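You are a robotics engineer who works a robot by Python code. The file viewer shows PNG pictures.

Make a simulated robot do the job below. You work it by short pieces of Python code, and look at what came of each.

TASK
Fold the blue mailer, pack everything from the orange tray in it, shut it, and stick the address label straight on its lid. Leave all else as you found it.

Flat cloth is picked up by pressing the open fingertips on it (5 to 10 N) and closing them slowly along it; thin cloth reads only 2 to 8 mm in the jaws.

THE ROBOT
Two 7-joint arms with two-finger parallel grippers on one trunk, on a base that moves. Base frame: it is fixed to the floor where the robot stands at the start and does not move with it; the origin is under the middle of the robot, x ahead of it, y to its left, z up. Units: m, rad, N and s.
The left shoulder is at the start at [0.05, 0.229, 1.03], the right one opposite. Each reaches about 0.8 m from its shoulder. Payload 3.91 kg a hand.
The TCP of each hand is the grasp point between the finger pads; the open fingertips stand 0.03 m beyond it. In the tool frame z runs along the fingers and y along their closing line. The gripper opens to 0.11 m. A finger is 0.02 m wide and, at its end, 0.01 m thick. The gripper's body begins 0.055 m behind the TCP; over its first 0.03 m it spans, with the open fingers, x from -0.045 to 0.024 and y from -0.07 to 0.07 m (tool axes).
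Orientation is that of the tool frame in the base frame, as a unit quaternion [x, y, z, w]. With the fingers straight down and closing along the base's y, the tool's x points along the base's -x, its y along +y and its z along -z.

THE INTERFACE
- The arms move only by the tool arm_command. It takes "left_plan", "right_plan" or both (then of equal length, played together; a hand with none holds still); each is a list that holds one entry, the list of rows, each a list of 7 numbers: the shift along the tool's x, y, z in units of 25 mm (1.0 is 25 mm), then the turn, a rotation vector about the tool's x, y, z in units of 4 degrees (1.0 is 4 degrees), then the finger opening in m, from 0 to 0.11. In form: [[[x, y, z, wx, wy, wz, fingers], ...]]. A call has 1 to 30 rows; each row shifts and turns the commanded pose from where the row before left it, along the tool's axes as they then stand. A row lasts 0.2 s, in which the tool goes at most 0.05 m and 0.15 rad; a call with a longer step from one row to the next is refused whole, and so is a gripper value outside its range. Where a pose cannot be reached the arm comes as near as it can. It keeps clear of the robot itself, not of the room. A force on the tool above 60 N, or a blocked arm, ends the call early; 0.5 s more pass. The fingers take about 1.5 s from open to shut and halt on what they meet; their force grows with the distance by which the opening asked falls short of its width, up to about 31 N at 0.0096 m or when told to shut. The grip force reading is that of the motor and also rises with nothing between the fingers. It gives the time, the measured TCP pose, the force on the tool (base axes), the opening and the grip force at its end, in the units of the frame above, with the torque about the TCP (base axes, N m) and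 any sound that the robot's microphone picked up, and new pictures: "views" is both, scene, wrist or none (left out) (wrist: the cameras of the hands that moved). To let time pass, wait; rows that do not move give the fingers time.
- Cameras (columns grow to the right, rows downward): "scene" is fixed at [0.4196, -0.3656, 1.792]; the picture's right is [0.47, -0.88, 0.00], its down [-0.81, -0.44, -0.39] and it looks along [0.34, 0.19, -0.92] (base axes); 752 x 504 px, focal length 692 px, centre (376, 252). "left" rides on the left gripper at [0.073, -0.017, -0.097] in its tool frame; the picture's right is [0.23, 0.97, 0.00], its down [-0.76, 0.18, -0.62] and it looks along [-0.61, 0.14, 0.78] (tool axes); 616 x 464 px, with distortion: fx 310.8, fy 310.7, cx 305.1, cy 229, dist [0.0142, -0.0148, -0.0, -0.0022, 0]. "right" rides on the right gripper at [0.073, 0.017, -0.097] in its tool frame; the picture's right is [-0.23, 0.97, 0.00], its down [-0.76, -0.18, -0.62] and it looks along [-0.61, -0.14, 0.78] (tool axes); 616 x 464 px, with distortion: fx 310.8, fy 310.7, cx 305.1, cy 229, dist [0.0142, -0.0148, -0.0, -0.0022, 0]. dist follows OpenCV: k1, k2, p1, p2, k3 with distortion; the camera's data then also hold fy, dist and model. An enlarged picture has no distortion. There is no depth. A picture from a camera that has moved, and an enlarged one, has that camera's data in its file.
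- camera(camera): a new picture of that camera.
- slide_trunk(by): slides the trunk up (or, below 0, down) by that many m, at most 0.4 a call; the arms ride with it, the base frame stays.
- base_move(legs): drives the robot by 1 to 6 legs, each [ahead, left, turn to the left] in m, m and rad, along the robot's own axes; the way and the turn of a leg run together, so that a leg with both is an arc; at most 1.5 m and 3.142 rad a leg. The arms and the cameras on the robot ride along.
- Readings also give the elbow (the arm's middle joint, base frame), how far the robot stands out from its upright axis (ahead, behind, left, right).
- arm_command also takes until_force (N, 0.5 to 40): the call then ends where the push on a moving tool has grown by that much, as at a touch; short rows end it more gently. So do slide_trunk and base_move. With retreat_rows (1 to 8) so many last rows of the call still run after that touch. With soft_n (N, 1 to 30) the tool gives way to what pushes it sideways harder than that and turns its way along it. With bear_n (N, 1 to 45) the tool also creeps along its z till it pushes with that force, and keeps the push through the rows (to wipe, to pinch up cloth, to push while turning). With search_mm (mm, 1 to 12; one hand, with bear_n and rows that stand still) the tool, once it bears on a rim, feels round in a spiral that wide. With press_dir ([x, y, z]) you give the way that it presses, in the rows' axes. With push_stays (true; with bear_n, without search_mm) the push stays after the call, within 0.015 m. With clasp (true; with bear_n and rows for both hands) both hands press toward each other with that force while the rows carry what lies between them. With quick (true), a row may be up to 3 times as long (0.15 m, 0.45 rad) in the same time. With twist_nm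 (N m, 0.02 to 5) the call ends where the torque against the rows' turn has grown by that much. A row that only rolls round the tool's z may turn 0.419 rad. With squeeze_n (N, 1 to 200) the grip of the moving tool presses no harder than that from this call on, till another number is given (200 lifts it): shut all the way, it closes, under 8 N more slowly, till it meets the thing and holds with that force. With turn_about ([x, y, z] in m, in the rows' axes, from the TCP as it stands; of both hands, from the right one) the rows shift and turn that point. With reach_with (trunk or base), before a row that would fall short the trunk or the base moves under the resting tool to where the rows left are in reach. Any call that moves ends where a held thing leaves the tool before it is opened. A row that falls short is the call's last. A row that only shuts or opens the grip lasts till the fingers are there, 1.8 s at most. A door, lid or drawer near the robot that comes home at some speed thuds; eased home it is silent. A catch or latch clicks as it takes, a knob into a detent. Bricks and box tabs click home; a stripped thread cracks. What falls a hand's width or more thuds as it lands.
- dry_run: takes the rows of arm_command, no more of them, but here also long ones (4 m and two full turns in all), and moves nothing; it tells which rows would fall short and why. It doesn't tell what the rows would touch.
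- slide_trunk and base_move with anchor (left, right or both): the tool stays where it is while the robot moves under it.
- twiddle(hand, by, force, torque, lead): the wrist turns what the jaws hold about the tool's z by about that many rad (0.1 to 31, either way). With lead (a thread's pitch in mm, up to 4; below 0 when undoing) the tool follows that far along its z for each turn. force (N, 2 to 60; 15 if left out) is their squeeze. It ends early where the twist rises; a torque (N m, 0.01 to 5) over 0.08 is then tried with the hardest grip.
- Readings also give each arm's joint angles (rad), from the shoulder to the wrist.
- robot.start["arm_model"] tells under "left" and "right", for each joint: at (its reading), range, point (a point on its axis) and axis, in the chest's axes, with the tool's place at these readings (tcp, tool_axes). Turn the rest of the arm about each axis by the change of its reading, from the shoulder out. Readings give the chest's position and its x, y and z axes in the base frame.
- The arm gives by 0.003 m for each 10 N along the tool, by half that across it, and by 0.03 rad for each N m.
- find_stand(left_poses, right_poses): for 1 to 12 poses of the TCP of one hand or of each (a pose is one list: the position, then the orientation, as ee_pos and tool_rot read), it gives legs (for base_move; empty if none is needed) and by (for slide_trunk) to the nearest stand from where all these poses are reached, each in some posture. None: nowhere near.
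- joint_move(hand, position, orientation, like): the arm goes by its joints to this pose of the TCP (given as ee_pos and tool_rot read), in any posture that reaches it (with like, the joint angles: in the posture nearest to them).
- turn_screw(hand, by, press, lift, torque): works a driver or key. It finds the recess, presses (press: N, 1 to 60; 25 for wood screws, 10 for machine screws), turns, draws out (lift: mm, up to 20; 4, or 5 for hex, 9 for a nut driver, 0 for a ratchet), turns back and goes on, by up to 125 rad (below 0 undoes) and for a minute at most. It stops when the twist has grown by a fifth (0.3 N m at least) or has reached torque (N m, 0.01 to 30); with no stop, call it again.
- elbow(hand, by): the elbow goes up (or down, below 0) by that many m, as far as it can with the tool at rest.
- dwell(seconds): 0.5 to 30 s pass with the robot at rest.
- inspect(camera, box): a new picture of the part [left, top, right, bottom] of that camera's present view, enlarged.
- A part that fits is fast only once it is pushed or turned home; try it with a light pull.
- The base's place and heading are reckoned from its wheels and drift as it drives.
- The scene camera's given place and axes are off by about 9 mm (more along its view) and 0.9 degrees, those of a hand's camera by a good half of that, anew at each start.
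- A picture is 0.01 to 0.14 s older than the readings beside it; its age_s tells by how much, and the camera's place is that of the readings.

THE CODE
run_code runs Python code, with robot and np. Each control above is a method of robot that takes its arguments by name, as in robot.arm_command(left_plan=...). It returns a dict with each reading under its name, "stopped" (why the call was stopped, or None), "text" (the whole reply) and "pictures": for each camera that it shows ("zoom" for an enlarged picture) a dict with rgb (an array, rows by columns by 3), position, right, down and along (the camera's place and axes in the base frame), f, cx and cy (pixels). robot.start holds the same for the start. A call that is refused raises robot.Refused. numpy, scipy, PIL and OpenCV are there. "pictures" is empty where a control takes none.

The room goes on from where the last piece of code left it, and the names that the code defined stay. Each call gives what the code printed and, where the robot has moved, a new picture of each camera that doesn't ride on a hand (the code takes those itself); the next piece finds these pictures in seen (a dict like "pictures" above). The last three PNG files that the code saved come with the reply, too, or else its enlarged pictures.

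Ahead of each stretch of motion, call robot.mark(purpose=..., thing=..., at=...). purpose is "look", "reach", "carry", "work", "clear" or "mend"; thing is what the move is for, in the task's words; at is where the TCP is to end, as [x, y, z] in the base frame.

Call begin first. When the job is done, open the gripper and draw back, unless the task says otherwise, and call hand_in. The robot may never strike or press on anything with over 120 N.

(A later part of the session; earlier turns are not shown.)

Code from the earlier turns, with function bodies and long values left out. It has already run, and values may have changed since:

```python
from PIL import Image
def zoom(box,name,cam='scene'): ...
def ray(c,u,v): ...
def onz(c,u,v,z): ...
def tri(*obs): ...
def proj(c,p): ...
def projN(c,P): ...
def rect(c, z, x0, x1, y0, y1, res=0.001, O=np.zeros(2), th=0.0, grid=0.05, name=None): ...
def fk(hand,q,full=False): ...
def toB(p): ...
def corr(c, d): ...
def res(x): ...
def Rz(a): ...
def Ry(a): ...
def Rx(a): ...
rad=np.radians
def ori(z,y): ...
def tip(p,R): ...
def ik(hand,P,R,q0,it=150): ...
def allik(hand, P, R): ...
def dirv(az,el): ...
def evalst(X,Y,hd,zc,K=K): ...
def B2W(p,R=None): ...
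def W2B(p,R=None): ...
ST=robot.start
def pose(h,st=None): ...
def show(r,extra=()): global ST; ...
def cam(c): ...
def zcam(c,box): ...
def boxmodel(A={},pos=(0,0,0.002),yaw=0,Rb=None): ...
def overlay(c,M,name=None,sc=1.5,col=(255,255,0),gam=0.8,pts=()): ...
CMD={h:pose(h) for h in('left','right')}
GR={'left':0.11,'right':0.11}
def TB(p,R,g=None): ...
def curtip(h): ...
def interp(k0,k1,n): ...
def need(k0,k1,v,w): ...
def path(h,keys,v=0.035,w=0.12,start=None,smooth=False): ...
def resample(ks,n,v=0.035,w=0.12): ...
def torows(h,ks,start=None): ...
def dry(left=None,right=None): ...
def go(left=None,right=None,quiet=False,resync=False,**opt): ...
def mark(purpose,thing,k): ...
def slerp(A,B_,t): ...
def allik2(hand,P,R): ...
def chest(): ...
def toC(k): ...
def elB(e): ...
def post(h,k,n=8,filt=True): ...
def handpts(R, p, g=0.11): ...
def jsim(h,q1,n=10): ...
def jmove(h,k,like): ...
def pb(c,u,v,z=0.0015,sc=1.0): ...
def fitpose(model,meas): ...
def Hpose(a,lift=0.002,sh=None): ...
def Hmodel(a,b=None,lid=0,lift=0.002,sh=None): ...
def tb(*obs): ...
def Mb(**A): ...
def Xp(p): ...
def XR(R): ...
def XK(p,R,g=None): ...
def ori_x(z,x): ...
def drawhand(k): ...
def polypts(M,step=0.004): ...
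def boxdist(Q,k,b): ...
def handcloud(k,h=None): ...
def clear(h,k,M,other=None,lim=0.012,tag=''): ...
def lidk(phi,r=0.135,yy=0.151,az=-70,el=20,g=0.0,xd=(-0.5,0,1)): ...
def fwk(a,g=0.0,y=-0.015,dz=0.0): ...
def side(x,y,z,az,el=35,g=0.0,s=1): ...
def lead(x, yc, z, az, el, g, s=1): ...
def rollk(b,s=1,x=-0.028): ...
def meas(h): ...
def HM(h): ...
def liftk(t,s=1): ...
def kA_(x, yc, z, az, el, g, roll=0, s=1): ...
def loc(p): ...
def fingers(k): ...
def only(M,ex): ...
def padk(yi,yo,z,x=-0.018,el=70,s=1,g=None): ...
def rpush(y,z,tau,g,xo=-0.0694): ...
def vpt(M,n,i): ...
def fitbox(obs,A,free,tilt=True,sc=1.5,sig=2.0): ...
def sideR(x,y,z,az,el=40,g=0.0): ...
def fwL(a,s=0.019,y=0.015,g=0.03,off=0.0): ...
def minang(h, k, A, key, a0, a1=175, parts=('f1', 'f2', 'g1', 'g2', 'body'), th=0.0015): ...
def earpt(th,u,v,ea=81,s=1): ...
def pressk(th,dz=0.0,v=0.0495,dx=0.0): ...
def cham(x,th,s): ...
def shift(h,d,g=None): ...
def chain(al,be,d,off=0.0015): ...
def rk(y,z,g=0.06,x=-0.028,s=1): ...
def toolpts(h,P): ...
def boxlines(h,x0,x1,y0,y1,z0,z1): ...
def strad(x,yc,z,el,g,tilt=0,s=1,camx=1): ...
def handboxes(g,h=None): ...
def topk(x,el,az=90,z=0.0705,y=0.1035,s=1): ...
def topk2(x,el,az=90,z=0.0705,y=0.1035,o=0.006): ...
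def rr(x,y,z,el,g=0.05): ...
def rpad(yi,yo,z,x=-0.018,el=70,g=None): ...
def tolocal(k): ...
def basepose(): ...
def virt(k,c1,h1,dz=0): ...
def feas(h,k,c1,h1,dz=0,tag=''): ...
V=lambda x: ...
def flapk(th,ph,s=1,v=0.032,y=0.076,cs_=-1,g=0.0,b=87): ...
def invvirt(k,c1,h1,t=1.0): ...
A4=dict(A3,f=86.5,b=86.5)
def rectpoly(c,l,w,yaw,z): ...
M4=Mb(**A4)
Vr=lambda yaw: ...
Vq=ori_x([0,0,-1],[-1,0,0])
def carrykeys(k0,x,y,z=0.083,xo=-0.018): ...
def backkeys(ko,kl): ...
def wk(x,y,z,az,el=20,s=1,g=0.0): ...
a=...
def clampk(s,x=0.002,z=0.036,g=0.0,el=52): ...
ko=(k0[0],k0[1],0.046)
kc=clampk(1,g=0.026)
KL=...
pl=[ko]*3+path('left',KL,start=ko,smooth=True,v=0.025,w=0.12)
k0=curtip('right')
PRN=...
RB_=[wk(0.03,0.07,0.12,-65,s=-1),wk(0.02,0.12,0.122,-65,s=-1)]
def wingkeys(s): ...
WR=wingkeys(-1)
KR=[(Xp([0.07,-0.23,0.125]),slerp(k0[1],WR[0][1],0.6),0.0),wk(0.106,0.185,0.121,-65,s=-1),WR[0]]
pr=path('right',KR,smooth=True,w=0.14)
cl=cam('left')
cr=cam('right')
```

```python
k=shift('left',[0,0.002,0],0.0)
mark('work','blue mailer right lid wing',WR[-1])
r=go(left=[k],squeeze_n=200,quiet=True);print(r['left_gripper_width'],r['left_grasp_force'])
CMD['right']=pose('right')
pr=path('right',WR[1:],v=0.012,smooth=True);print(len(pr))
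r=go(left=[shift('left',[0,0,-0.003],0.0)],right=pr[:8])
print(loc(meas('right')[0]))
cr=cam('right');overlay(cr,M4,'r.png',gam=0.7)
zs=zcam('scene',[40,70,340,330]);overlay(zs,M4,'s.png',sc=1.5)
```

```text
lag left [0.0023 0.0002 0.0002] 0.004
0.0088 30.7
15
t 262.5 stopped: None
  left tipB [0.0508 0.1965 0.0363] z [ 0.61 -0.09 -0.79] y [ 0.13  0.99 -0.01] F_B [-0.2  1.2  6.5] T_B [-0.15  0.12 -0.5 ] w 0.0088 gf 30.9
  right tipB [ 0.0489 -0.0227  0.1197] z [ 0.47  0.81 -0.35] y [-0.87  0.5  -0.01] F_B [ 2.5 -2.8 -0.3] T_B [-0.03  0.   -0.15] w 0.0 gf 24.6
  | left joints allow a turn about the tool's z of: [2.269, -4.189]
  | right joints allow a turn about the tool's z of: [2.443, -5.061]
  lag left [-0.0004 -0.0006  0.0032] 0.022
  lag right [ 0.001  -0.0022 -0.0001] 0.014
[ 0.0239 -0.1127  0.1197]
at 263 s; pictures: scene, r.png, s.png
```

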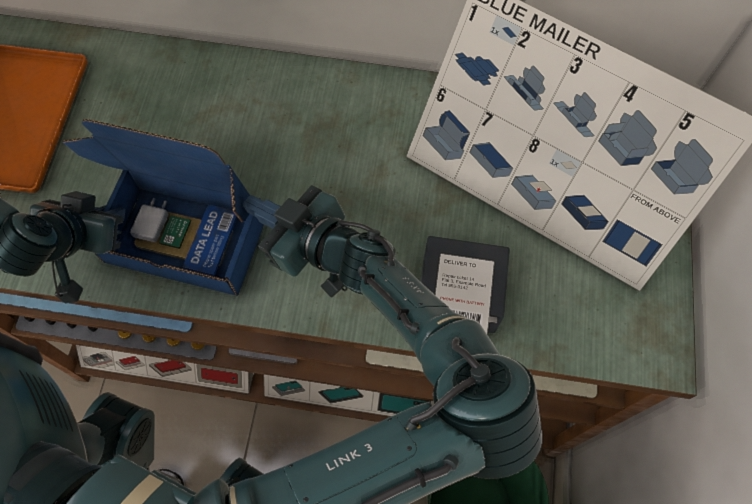

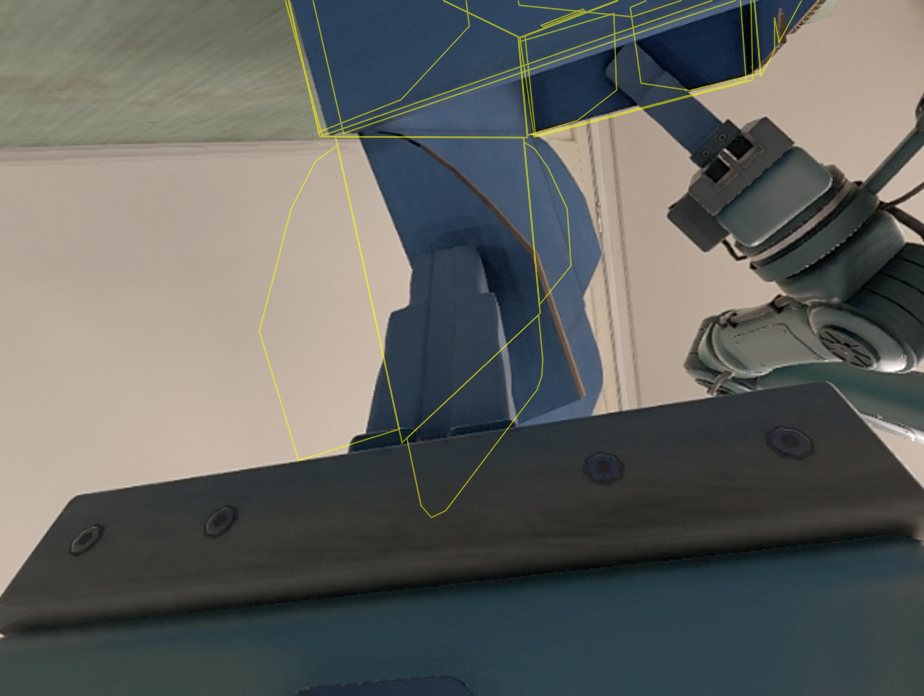

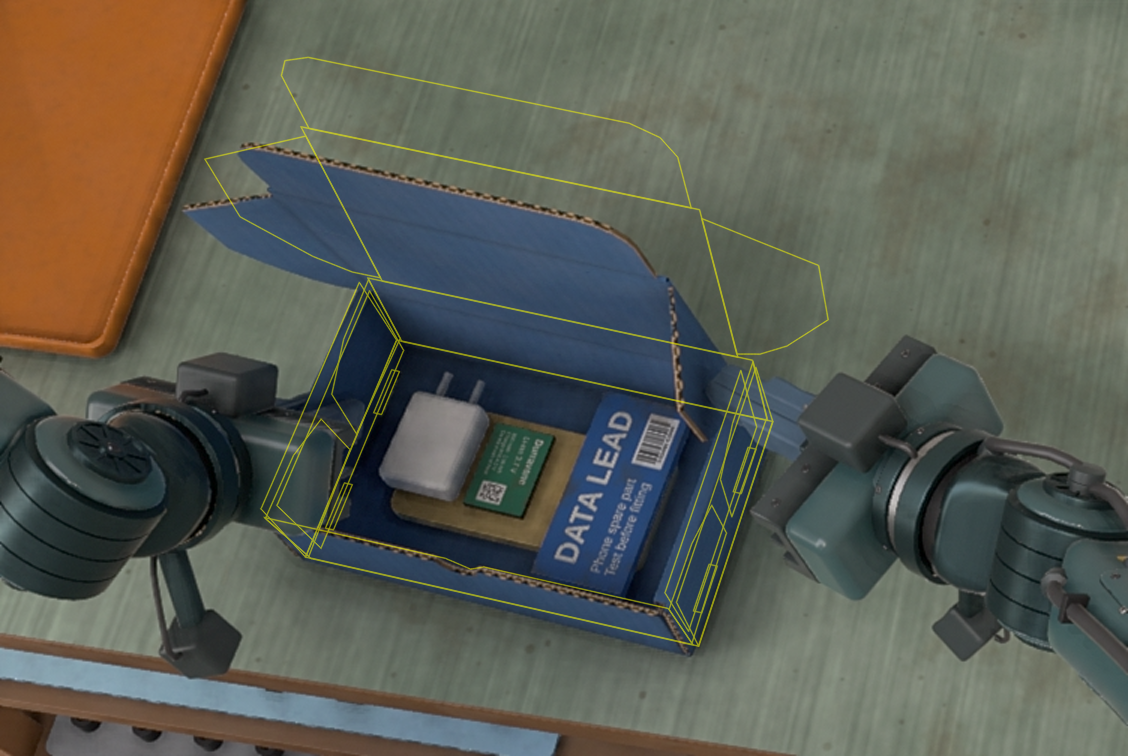

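```python
r=go(right=pr[8:])
print(loc(meas('right')[0]))
M5=Mb(**dict(A4,wR=165,lid=-5))
cr=cam('right');overlay(cr,M5,'r.png',gam=0.7)
zs=zcam('scene',[40,70,340,330]);overlay(zs,M5,'s.png',sc=1.5)
```

```text
t 264.3 stopped: None
  left tipB [0.0517 0.1984 0.037 ] z [ 0.61 -0.07 -0.79] y [ 0.11  0.99 -0.  ] F_B [-0.   2.2  6. ] T_B [0.04 0.12 0.13] w 0.0087 gf 30.8
  right tipB [0.0942 0.0347 0.1201] z [ 0.53  0.78 -0.34] y [-0.83  0.56 -0.  ] F_B [-1.2  0.2 -1.3] T_B [-0.01  0.01  0.03] w 0.0 gf 24.3
  | right joints allow a turn about the tool's z of: [2.793, -5.236]
[ 0.0626 -0.0508  0.1201]
at 264 s; pictures: scene, r.png, s.png
```

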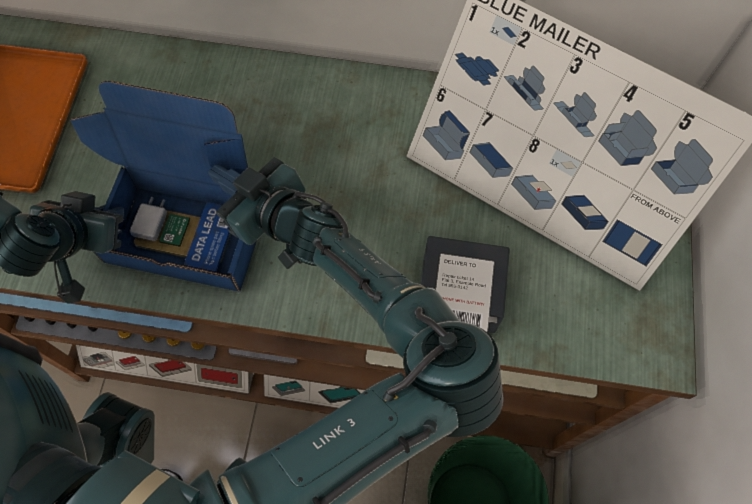

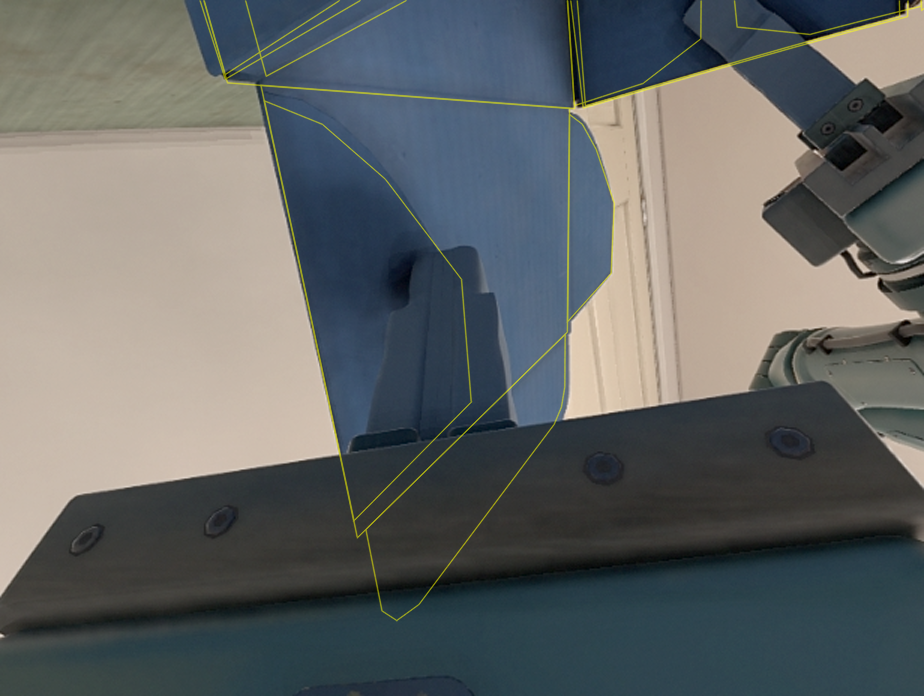

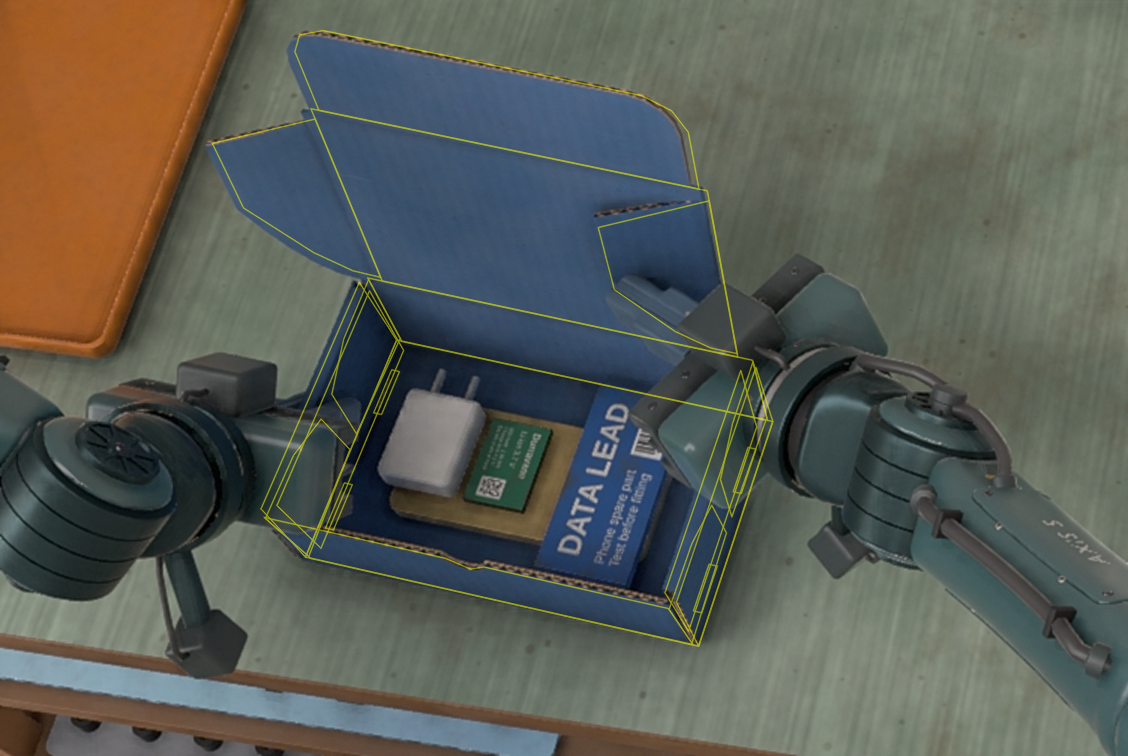

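```python
BP=dict(pos=(0.0378,0.0935,0.0015),yaw=-6.2)
A5=dict(A4,wR=92);M5=Mb(**A5)
RF=Ry(rad(-3.5))@ori_x(dirv(90,52),[0,0,-1])
def fck(d,g): return XK(np.array([-0.0685,-0.02,0.033])-d*RF[:,2],RF,g)
k0=curtip('right')
KR=[wk(0.0,0.055,0.119,-64,s=-1),(Xp([-0.055,-0.06,0.105]),slerp(k0[1],XR(RF),0.7),0.02),fck(0.06,0.026),fck(0,0.026)]
pr=path('right',KR,smooth=True,v=0.025)
for k in pr: clear('right',k,M5,meas('left'),0.012,'R %s'%loc(k[0]).round(3))
dry(right=pr)
WL=wingkeys(1);kc0=curtip('left');ko=(kc0[0]+[0,0,0.003],kc0[1],0.026)
KL=[clampk(1,-0.02,0.095,0.024),(Xp([0.03,0.2,0.122]),slerp(ko[1],WL[0][1],0.6),0.0),wk(0.104,0.19,0.121,-65),WL[0]]
pl=[ko]*3+path('left',KL,start=ko,smooth=True,w=0.14)
for k in pl[3:]: clear('left',k,M5,None,0.012,'L %s'%loc(k[0]).round(3))
dry(left=pl)
KF=[wk(0.0,0.058,0.123,-66),XK([0.0,0.13,0.2],slerp(Rz(rad(-BP['yaw']))@WL[-1][1],Rz(rad(-BP['yaw']))@flapk(93.5,0,b=86.5)[1],0.7),0.015),flapk(93.5,0,y=0.125,g=0.024,b=86.5),flapk(93.5,0,g=0.024,b=86.5)]
FF=[flapk(t,p,b=86.5) for t,p in((90,20),(86,45),(80,70),(74,97),(60,97),(45,97),(30,97),(20,96))]
dry(left=[pl[i] for i in(0,4,7,10,13)]+WL+KF+FF)
```

```text
R [ 0.036 -0.054  0.12 ] bench 69 | g1-wR 5, g2-wR -8
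R [ 0.011 -0.055  0.118] bench 71 | g2-wR 9
R [-0.013 -0.056  0.115] bench 79 | 
R [-0.028 -0.058  0.112] bench 89 | 
R [-0.041 -0.059  0.108] bench 98 | 
R [-0.053 -0.059  0.102] bench 94 | 
R [-0.064 -0.058  0.092] bench 85 | 
R [-0.07  -0.05   0.072] bench 65 | f1-f 12
R [-0.07  -0.035  0.052] bench 46 | 
R [-0.068 -0.02   0.033] bench 26 | 
dry: every row is in reach
L [-0.009  0.105  0.066] bench 61 | f1-oL 10, f2-iL 8
L [-0.011  0.117  0.092] bench 86 | 
L [-0.004  0.134  0.102] bench 95 | 
L [0.004 0.15  0.108] bench 101 | 
L [0.013 0.166 0.112] bench 105 | 
L [0.023 0.179 0.116] bench 108 | 
L [0.036 0.189 0.119] bench 102 | 
L [0.05  0.194 0.121] bench 95 | 
L [0.067 0.195 0.121] bench 87 | 
L [0.087 0.19  0.121] bench 78 | 
L [0.105 0.17  0.121] bench 71 | 
L [0.109 0.138 0.12 ] bench 70 | 
dry: left hand would fall short: row 6, 7, 8, 9, 10, 11, 12, 13 (row 6: joint 4, 5 at its end (1 is at the shoulder); short by 0.004 m and 0.035 rad; another posture of the arm reaches the last pose; with reach_with the robot looks for a place from which the rows are in reach)
dry: left hand would fall short: row 3, 4, 5, 6, 17, 18, 19, 20, 21, 22, 23 (row 3: joint 4, 5 at its end (1 is at the shoulder); short by 0.046 m and 0.297 rad; another posture of the arm reaches the last pose; with reach_with the robot looks for a place from which the rows are in reach)
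at 264 s; pictures: scene
```

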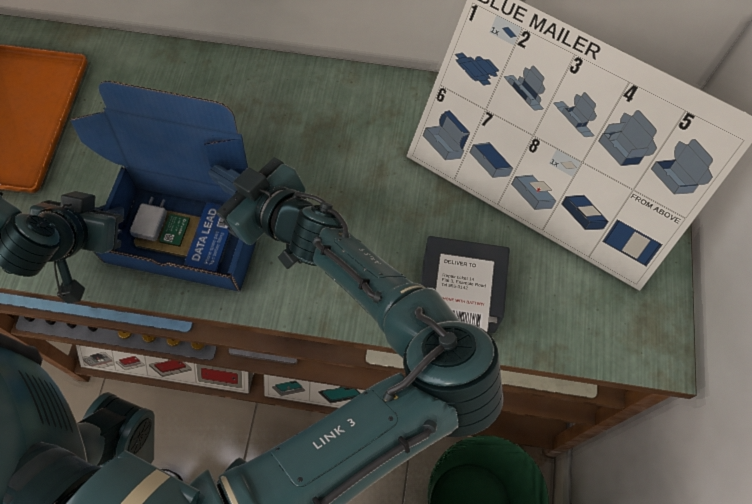

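```python
print(ST['left_joint angles'],W2B(ST['left_elbow']))
for t,k in(('out',KL[0]),('mid',KL[1]),('w0',WL[0]),('w3',WL[3]),('w5',WL[5]),('f0',KF[-1]),('f74',FF[3]),('f20',FF[-1])):
    print(t);post('left',k,n=7)
```

```text
[1.421, 0.707, -2.149, 2.26, -2.745, 1.459, -1.023] [0.0295 0.4589 0.3402]
out
   m0.07 [-0.1   0.07 -0.42  2.44 -0.37 -1.76  0.49] elbowB [-0.27  0.38  0.08] err 0.000
   m0.07 [-0.2  -0.2  -0.31  2.44 -0.5  -1.63  0.22] elbowB [-0.33  0.31  0.09] err 0.000
   m0.07 [ 0.24  0.56 -0.77  2.44 -0.02 -1.88  1.1 ] elbowB [-0.14  0.48  0.13] err 0.000
   m0.07 [ 0.78  0.81 -1.32  2.44  0.29 -1.81  1.61] elbowB [-0.04  0.5   0.23] err 0.000
   m0.07 [ 1.46  0.76 -2.02  2.44  0.52 -1.61  2.07] elbowB [0.03 0.47 0.36] err 0.000
   m0.07 [ 1.92  0.44 -2.48  2.44  0.64 -1.34  2.49] elbowB [0.04 0.38 0.47] err 0.000
   m0.06 [ 0.92  0.82 -1.47  2.44 -2.8   1.78 -1.44] elbowB [-0.02  0.5   0.25] err 0.000
   m0.07 [ 1.58  0.71 -2.13  2.44 -2.59  1.56 -0.98] elbowB [0.03 0.46 0.38] err 0.000
mid
   m0.19 [-0.09 -0.07  0.62  2.32  0.86 -1.6  -0.72] elbowB [-0.28  0.36  0.08] err 0.000
   m0.19 [-0.37  0.42  0.4   2.32  1.02 -1.12 -0.37] elbowB [-0.3   0.52  0.12] err 0.000
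   m0.19 [-0.79  1.23  0.31  2.32  0.76 -0.39  0.42] elbowB [-0.22  0.66  0.31] err 0.000
   m0.19 [-0.51  1.9  -0.31  2.32 -0.83 -0.43  2.38] elbowB [-0.1   0.62  0.46] err 0.000
   m0.19 [-0.15  0.01  0.58  2.32 -2.24  1.52  2.48] elbowB [-0.29  0.38  0.08] err 0.000
   m0.18 [-0.41  0.51  0.37  2.32 -2.11  1.04  2.82] elbowB [-0.29  0.54  0.14] err 0.000
   m0.19 [-0.4   1.81 -0.38  2.32  2.44  0.37 -0.94] elbowB [-0.12  0.63  0.44] err 0.000
   m0.12 [-0.82  2.44 -0.32  2.32  2.1   0.92 -0.21] elbowB [-0.02  0.49  0.53] err 0.000
w0
   m0.42 [ 0.18  0.07  0.51  1.8   1.16 -1.58 -1.12] elbowB [-0.18  0.37  0.09] err 0.000
   m0.14 [ 0.38 -0.19  0.79  1.8   0.87 -1.87 -1.3 ] elbowB [-0.16  0.28  0.11] err 0.000
   m0.71 [ 0.04  0.93 -0.2   1.8   1.88 -0.69 -1.07] elbowB [-0.15  0.58  0.2 ] err 0.000
   m0.09 [ 1.63 -0.22  2.31  1.8  -0.8  -1.92 -2.64] elbowB [0.01 0.21 0.39] err 0.000
   m0.66 [ 0.09  0.29  0.32  1.8  -1.8   1.35  2.1 ] elbowB [-0.19  0.44  0.1 ] err 0.000
   m0.71 [ 0.01  0.69  0.02  1.8  -1.49  0.93  2.14] elbowB [-0.18  0.54  0.15] err 0.000
   m0.71 [ 0.54  1.27 -0.99  1.8  -0.46  0.36  1.53] elbowB [-0.1   0.61  0.3 ] err 0.000
w3
   m0.38 [-0.1  -0.02  0.41  2.13  1.18 -1.53 -1.05] elbowB [-0.27  0.37  0.08] err 0.000
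   m0.07 [ 0.09 -0.33  0.66  2.13  0.96 -1.85 -1.23] elbowB [-0.25  0.26  0.09] err 0.000
   m0.38 [-0.25  0.86 -0.09  2.13  1.6  -0.62 -0.87] elbowB [-0.21  0.59  0.19] err 0.000
   m0.23 [ 0.78  1.38 -1.44  2.13 -2.64 -0.12 -2.61] elbowB [-0.11  0.63  0.34] err 0.000
   m0.22 [-0.02 -0.18  0.53  2.13 -2.06  1.69  2.01] elbowB [-0.27  0.32  0.08] err 0.000
   m0.38 [-0.25  0.5   0.12  2.13 -1.72  0.99  2.24] elbowB [-0.25  0.52  0.12] err 0.000
   m0.38 [-0.15  1.13 -0.33  2.13 -1.32  0.34  2.19] elbowB [-0.17  0.62  0.25] err 0.000
   m0.06 [-1.09  2.33  0.05  2.13  1.64  0.82 -0.24] elbowB [0.   0.51 0.47] err 0.000
w5
   m0.42 [-0.02  0.02  0.22  2.05  1.03 -1.31 -0.94] elbowB [-0.25  0.37  0.08] err 0.000
   m0.46 [-0.06  0.28  0.06  2.05  1.14 -1.07 -0.8 ] elbowB [-0.23  0.44  0.09] err 0.000
   m0.46 [-0.01  0.71 -0.25  2.05  1.25 -0.64 -0.58] elbowB [-0.18  0.54  0.15] err 0.000
   m0.46 [ 0.52  1.15 -1.04  2.05  0.94 -0.13  0.08] elbowB [-0.09  0.59  0.27] err 0.000
   m0.10 [ 1.7   1.04 -2.46  2.05 -1.27 -0.43  2.62] elbowB [-0.01  0.55  0.4 ] err 0.000
   m0.16 [ 0.06 -0.24  0.4   2.05 -2.24  1.53  2.05] elbowB [-0.25  0.29  0.09] err 0.000
   m0.46 [-0.04  0.63 -0.18  2.05 -1.9   0.73  2.51] elbowB [-0.19  0.53  0.14] err 0.000
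   m0.45 [ 0.96  1.2  -1.56  2.05  2.41  0.1  -1.28] elbowB [-0.07  0.59  0.31] err 0.000
f0
   m0.31 [ 0.36  0.15  0.36  1.65  1.64 -1.7  -1.04] elbowB [-0.13  0.37  0.11] err 0.000
   m0.54 [ 0.3   0.37  0.15  1.65  1.85 -1.47 -1.09] elbowB [-0.13  0.43  0.12] err 0.000
   m0.51 [ 0.34  0.81 -0.31  1.65  2.35 -1.07 -1.33] elbowB [-0.1   0.54  0.19] err 0.000
   m0.18 [ 1.62  1.11 -2.17  1.65 -2.68 -0.93 -2.23] elbowB [-0.03  0.56  0.38] err 0.000
   m0.15 [ 0.42  0.01  0.5   1.65 -1.64  1.86  2.1 ] elbowB [-0.12  0.33  0.11] err 0.000
   m0.75 [ 0.28  0.59 -0.06  1.65 -1.06  1.25  1.96] elbowB [-0.12  0.49  0.15] err 0.000
   m0.87 [ 0.51  1.01 -0.67  1.65 -0.45  0.93  1.59] elbowB [-0.08  0.57  0.25] err 0.000
   m0.60 [ 1.46  1.14 -1.96  1.65  0.34  0.9   1.  ] elbowB [-0.03  0.57  0.37] err 0.000
f74
   m0.07 [-0.02  0.63 -0.03  1.85  2.13 -1.15  2.94] elbowB [-0.19  0.53  0.14] err 0.000
   m0.34 [ 0.07  0.95 -0.36  1.85  2.52 -0.9   2.67] elbowB [-0.15  0.59  0.21] err 0.000
   m0.20 [ 1.46  1.2  -2.18  1.85 -2.66 -0.85  1.78] elbowB [-0.05  0.59  0.36] err 0.000
   m0.38 [ 0.05  0.15  0.33  1.85 -1.42  1.63 -0.03] elbowB [-0.21  0.4   0.08] err 0.000
   m0.63 [-0.01  0.38  0.16  1.85 -1.23  1.38 -0.09] elbowB [-0.21  0.47  0.1 ] err 0.000
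   m0.67 [-0.02  0.71 -0.1   1.85 -0.93  1.08 -0.26] elbowB [-0.18  0.55  0.15] err 0.000
   m0.67 [ 0.13  1.03 -0.47  1.85 -0.5   0.86 -0.57] elbowB [-0.14  0.59  0.22] err 0.000
   m0.67 [ 0.73  1.24 -1.29  1.85  0.06  0.78 -1.02] elbowB [-0.09  0.6   0.31] err 0.000
   m0.18 [ 1.62  1.15 -2.39  1.85  0.6   0.89 -1.45] elbowB [-0.04  0.58  0.38] err 0.000
f20
   m0.22 [-0.13 -0.06  0.45  1.77  1.59 -1.78  1.88] elbowB [-0.29  0.36  0.08] err 0.000
   m0.55 [-0.23  0.25  0.19  1.77  1.85 -1.46  1.83] elbowB [-0.28  0.45  0.09] err 0.000
   m0.53 [-0.22  0.72 -0.23  1.77  2.33 -1.03  1.57] elbowB [-0.22  0.56  0.16] err 0.000
   m0.20 [ 1.    1.14 -1.99  1.77 -2.66 -0.88  0.58] elbowB [-0.06  0.58  0.3 ] err 0.000
   m0.06 [-0.05 -0.19  0.6   1.77 -1.68  1.95 -1.27] elbowB [-0.28  0.32  0.08] err 0.000
   m0.74 [-0.26  0.49 -0.01  1.77 -1.07  1.23 -1.41] elbowB [-0.26  0.52  0.12] err 0.000
   m0.74 [-0.09  0.95 -0.54  1.77 -0.48  0.88 -1.81] elbowB [-0.18  0.59  0.2 ] err 0.000
   m0.54 [ 0.81  1.16 -1.75  1.77  0.35  0.85 -2.46] elbowB [-0.07  0.59  0.29] err 0.000
at 264 s; pictures: none, as the robot has not moved
```

```python
import inspect as _i
print(BP, A5)
for h in ['left','right']: print(h, loc(meas(h)[0]), GR[h])
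```

```text
{'pos': (0.0378, 0.0935, 0.0015), 'yaw': -6.2} {'f': 86.5, 'b': 86.5, 'ebR': 90, 'efR': 90, 'efL': 90, 'ebL': 90, 'oL': 90, 'iL': 180, 'wL': 13, 'oR': 90, 'iR': 180, 'wR': 92}
left [0.0025 0.1058 0.037 ] 0.0
right [ 0.0624 -0.0524  0.1201] 0.0
at 264 s; pictures: none, as the robot has not moved
```

```python
print([ (loc(k[0]).round(3),k[2]) for k in KR])
print([ (loc(k[0]).round(3),k[2]) for k in KF])
print([ (loc(k[0]).round(3),k[2]) for k in FF])
```

```text
[(array([-0.   , -0.055,  0.119]), 0.0), (array([-0.055, -0.06 ,  0.105]), 0.02), (array([-0.071, -0.057,  0.08 ]), 0.026), (array([-0.068, -0.02 ,  0.033]), 0.026)]
[(array([-0.   ,  0.058,  0.123]), 0.0), (array([-0.  ,  0.13,  0.2 ]), 0.015), (array([0.08 , 0.125, 0.225]), 0.024), (array([0.08 , 0.076, 0.225]), 0.024)]
[(array([0.059, 0.076, 0.223]), 0.0), (array([0.037, 0.076, 0.214]), 0.0), (array([0.016, 0.076, 0.196]), 0.0), (array([0.005, 0.076, 0.175]), 0.0), (array([-0.02 ,  0.076,  0.156]), 0.0), (array([-0.041,  0.076,  0.13 ]), 0.0), (array([-0.054,  0.076,  0.099]), 0.0), (array([-0.059,  0.076,  0.077]), 0.0)]
at 264 s; pictures: none, as the robot has not moved
```

```python
c=cam('scene');Image.fromarray(c['rgb']).save('s0.png')
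uv=proj(c,B2W(np.array([0.04,0.09,0.06])));print(uv)
z=zcam('scene',[uv[0]-130,uv[1]-100,uv[0]+130,uv[1]+100]);overlay(z,M5,'s1.png',sc=1.3)
cr=cam('right');overlay(cr,M5,'r0.png',sc=1.3)
```

```text
[178.4885 219.9782]
at 264 s; pictures: s0.png, s1.png, r0.png
```

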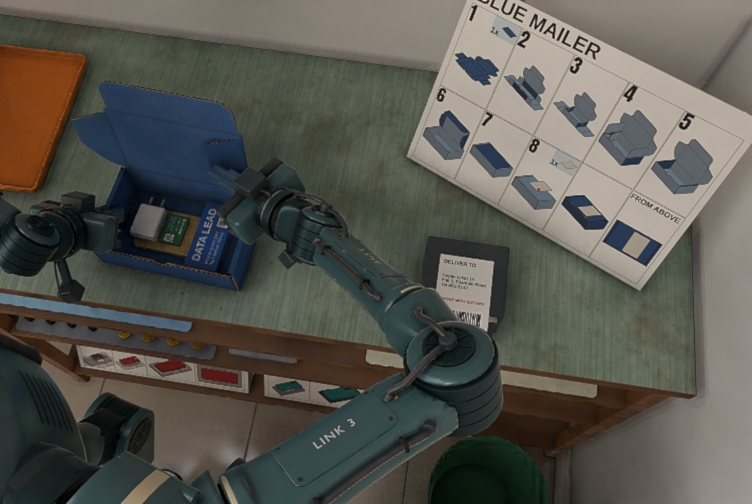

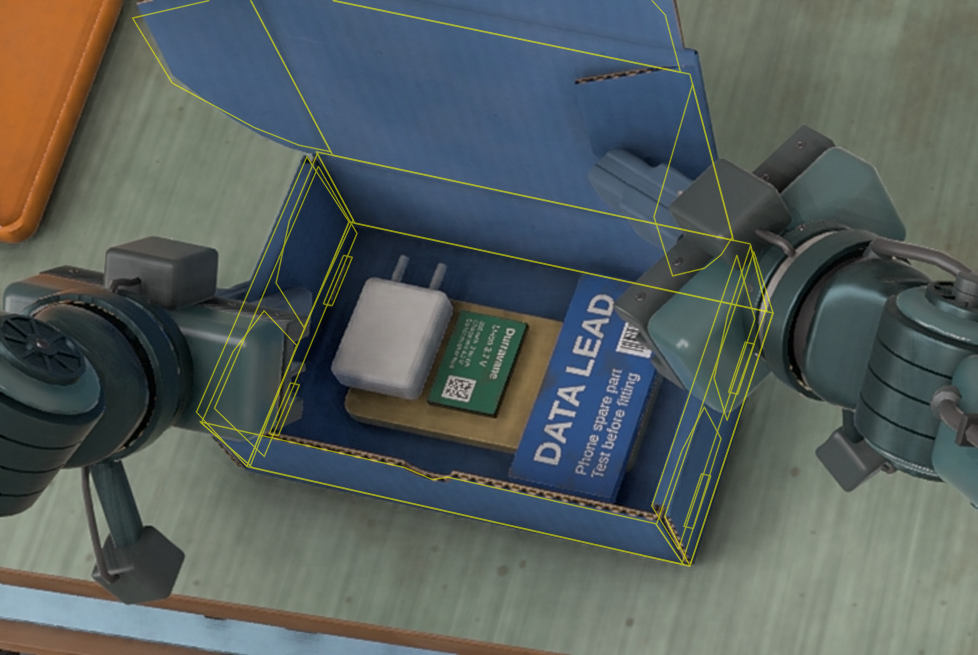

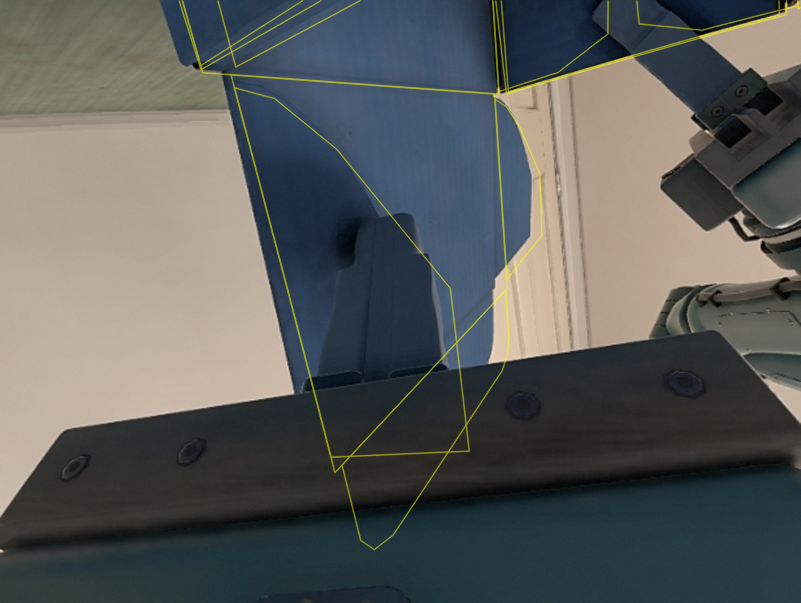

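```python
z=zcam('scene',[410,90,690,290]);Image.fromarray(z['rgb']).resize((1128,806),Image.BICUBIC).save('card.png')
print(RF.round(2))
print(len(pr));dry(right=pr)
for i,k in enumerate(pr): clear('right',k,M5,other=meas('left'),lim=0.008,tag=str(i)+str(loc(k[0]).round(3)))
```

```text
[[ 0.04 -1.    0.05]
 [-0.79  0.    0.62]
 [-0.61 -0.06 -0.79]]
10
dry: every row is in reach
0[ 0.036 -0.054  0.12 ] bench 69 | g1-wR 5, g2-wR -8
1[ 0.011 -0.055  0.118] bench 71 | 
2[-0.013 -0.056  0.115] bench 79 | 
3[-0.028 -0.058  0.112] bench 89 | 
4[-0.041 -0.059  0.108] bench 98 | 
5[-0.053 -0.059  0.102] bench 94 | 
6[-0.064 -0.058  0.092] bench 85 | 
7[-0.07  -0.05   0.072] bench 65 | 
8[-0.07  -0.035  0.052] bench 46 | 
9[-0.068 -0.02   0.033] bench 26 |
at 264 s; pictures: scene, card.png
```

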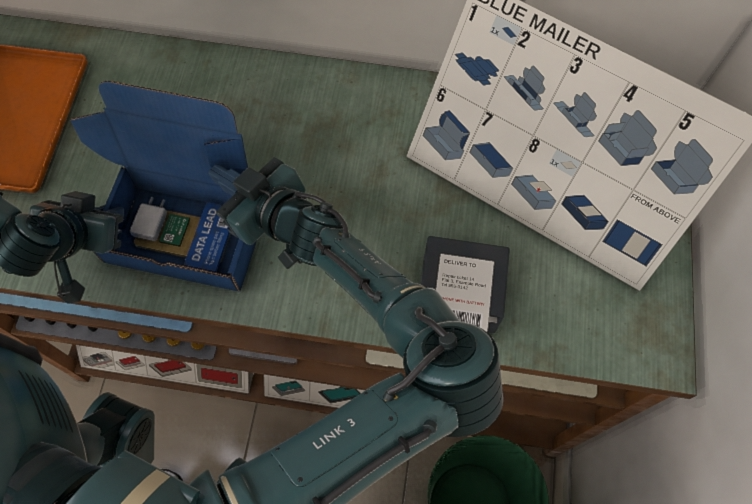

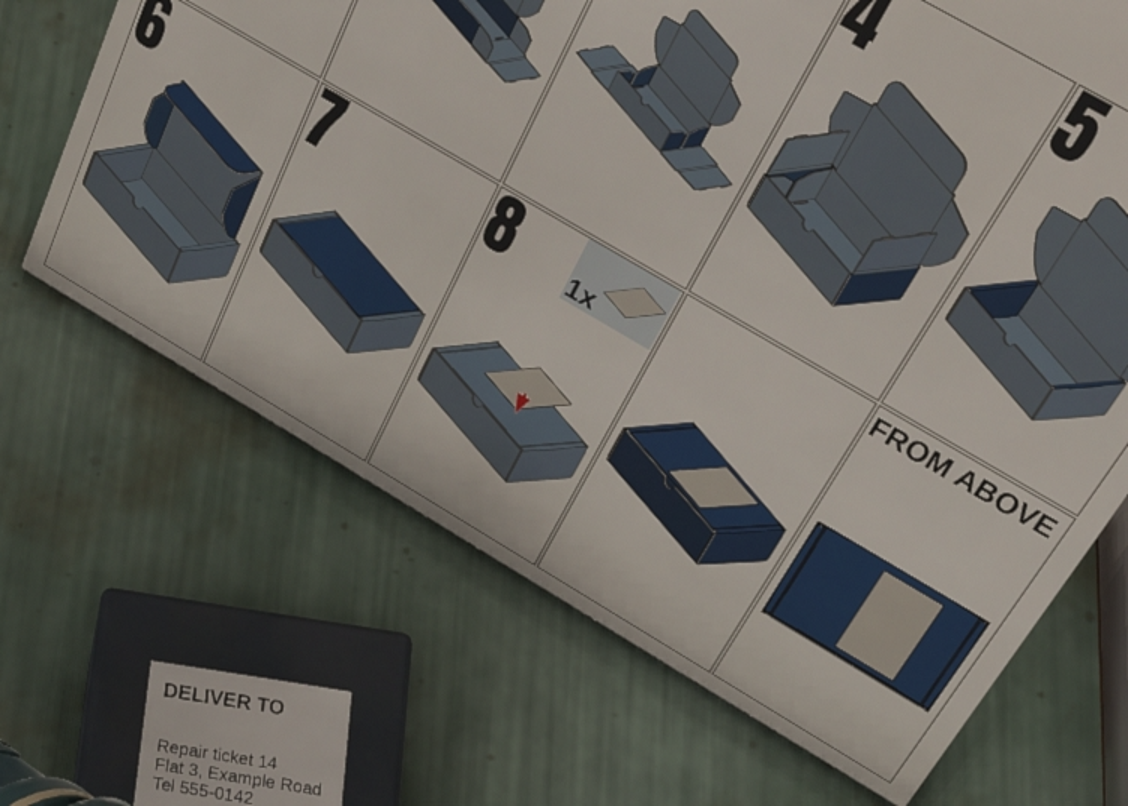

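```python
mark('reach','blue mailer front wall',KR[-1])
r=go(right=pr,until_force=12)
print(loc(meas('right')[0]))
cr=cam('right');overlay(cr,M5,'r0.png',sc=1.3)
z=zcam('scene',[50,70,310,310]);overlay(z,M5,'s1.png',sc=1.3)
```

```text
t 272.3 stopped: None
  left tipB [0.0517 0.1985 0.037 ] z [ 0.61 -0.06 -0.79] y [0.11 0.99 0.  ] F_B [-0.6  2.1  6.9] T_B [0.08 0.11 0.11] w 0.0087 gf 30.7
  right tipB [-0.0323  0.0799  0.031 ] z [ 0.11  0.6  -0.79] y [-0.99  0.11 -0.06] F_B [ 0.3 -0.1  0. ] T_B [-0.01  0.01 -0.03] w 0.0259 gf 0.1
  | right joints allow a turn about the tool's z of: [2.094, -5.411]
  lag right [ 0.0001 -0.001  -0.0019] 0.006
[-0.0682 -0.0211  0.031 ]
at 272 s; pictures: scene, r0.png, s1.png
```

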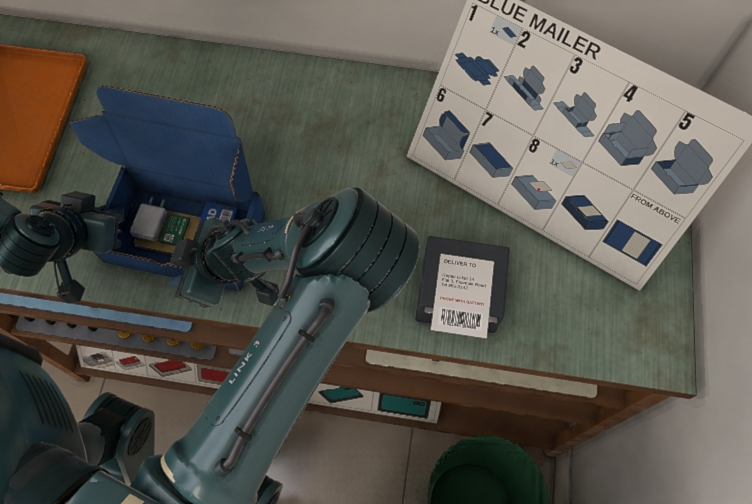

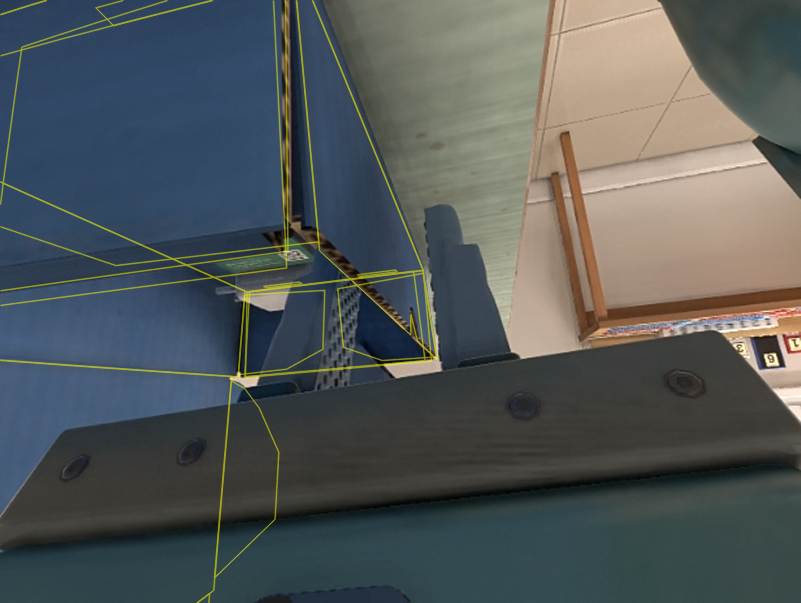

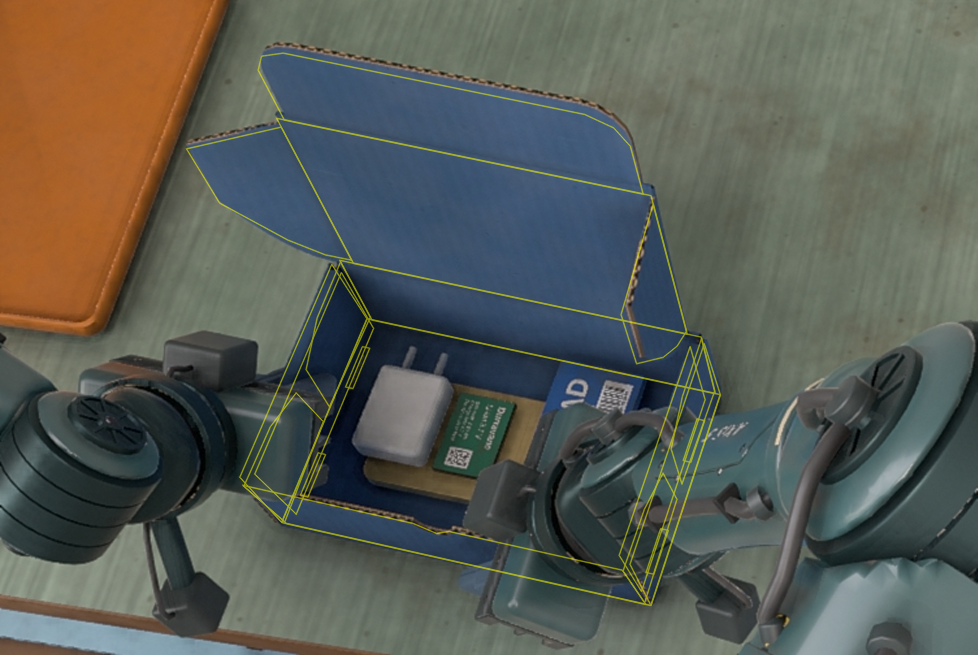

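```python
zl=zcam('scene',[405,225,515,350]);Image.fromarray(zl['rgb']).save('lab.png');ZL0=zl
mark('work','blue mailer front wall (hold the box)',fck(0,0.0))
k=fck(0,0.0)
r=go(right=[k])
r=go(right=[shift('right',[0,0,-0.003])])
print(loc(meas('right')[0]),loc(meas('left')[0]))
```

```text
t 273.3 stopped: None
  left tipB [0.0518 0.1983 0.037 ] z [ 0.62 -0.07 -0.79] y [ 0.11  0.99 -0.  ] F_B [-0.3  1.9  6.9] T_B [0.02 0.09 0.08] w 0.0087 gf 31.0
  right tipB [-0.0325  0.0799  0.0312] z [ 0.11  0.6  -0.79] y [-0.99  0.11 -0.06] F_B [ 0.2 -0.4 -0.5] T_B [0.03 0.04 0.02] w 0.0029 gf 30.9
  | right joints allow a turn about the tool's z of: [2.094, -5.411]
t 273.7 stopped: None
  left tipB [0.0518 0.1983 0.037 ] z [ 0.62 -0.07 -0.79] y [ 0.11  0.99 -0.  ] F_B [0.7 1.6 5.6] T_B [0.09 0.15 0.07] w 0.0087 gf 31.3
  right tipB [-0.0325  0.0799  0.0312] z [ 0.11  0.6  -0.79] y [-0.99  0.11 -0.06] F_B [-2.9 -1.7  8.5] T_B [ 0.06  0.03 -0.04] w 0.0029 gf 31.3
  | right joints allow a turn about the tool's z of: [2.094, -5.411]
[-0.0684 -0.0211  0.0312] [0.0026 0.1057 0.037 ]
at 274 s; pictures: scene, lab.png
```

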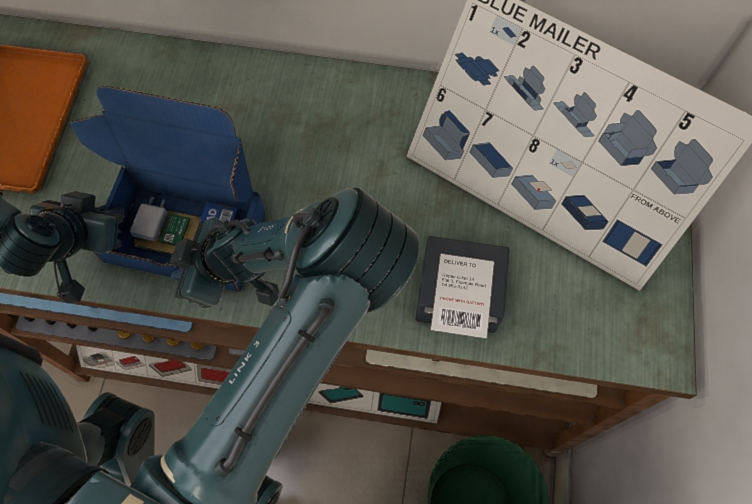

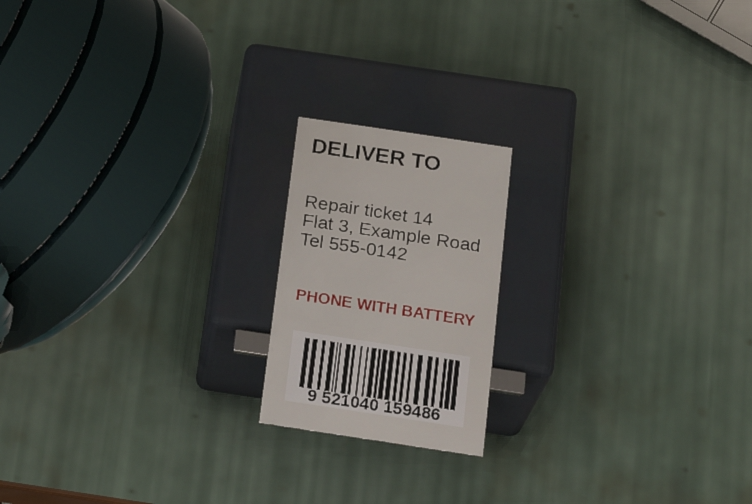

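```python
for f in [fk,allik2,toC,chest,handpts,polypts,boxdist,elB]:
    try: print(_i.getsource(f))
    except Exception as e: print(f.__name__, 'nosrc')
print(loc(ko[0]),ko[2]); print(ST['left_joint angles'],ST['right_joint angles'])
print([ (j['range']) for j in robot.start['arm_model']['left']['joints']] if 'joints' in robot.start['arm_model']['left'] else robot.start['arm_model']['left'])
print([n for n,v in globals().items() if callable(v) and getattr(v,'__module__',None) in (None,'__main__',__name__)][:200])
```

```text
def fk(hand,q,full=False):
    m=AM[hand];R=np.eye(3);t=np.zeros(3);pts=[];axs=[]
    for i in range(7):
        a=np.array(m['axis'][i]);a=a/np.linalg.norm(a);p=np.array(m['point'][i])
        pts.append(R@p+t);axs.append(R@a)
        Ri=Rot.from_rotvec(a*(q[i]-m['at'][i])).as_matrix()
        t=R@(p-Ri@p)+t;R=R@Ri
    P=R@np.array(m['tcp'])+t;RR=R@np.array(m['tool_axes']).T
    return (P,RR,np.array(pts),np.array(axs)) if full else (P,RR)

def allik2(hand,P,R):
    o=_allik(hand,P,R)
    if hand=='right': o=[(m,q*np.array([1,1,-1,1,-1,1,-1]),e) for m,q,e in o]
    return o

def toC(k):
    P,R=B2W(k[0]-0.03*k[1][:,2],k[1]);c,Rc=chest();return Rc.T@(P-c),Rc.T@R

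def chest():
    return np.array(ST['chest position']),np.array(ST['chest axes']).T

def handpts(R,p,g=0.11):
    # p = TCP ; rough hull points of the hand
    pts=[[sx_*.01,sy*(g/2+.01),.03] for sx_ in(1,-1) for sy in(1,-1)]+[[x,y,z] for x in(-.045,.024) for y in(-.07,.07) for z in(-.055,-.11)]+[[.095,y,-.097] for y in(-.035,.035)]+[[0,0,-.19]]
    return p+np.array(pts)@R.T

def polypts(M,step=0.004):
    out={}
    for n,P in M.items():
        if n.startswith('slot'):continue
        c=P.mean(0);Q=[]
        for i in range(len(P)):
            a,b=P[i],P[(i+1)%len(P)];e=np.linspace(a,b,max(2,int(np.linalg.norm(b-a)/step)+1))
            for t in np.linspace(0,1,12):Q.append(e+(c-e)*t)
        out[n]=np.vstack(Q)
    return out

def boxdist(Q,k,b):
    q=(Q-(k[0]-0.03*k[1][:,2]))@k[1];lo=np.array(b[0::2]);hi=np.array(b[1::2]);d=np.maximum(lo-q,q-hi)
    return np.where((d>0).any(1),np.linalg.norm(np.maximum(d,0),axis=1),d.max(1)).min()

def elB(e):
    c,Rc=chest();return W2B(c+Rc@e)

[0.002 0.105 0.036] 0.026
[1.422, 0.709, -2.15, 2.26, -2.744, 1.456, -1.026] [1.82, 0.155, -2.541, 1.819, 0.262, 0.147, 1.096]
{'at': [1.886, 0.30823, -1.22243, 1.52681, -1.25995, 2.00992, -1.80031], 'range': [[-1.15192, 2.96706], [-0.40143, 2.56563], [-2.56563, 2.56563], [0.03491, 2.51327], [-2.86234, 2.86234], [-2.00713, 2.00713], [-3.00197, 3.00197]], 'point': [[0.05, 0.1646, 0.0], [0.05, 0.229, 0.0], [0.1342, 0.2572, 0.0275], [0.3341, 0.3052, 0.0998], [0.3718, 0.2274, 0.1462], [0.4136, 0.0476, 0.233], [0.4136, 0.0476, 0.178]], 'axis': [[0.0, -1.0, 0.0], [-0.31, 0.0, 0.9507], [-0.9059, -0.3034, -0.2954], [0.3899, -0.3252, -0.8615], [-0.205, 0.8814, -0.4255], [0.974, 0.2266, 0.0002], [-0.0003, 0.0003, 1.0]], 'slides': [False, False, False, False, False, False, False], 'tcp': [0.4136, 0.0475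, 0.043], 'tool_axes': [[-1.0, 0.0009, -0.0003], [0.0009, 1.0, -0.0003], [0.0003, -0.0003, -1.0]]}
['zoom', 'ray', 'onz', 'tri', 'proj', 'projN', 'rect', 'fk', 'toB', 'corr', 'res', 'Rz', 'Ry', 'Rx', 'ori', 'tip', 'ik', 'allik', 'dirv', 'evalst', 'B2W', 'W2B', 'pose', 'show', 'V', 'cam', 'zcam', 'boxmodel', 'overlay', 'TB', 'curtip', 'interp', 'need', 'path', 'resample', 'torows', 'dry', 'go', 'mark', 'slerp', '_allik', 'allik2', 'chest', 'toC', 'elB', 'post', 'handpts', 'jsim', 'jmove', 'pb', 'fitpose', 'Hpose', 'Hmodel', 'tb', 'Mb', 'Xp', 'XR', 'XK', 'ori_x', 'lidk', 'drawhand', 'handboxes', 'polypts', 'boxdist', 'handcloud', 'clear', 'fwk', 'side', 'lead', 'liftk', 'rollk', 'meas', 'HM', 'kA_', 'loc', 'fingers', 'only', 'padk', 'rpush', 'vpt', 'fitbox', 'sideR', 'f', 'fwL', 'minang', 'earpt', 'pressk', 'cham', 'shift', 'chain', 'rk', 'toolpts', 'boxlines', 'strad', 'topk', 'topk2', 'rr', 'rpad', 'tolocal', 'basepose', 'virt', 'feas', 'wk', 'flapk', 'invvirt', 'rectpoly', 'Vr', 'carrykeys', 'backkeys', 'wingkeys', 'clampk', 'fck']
at 274 s; pictures: none, as the robot has not moved
```

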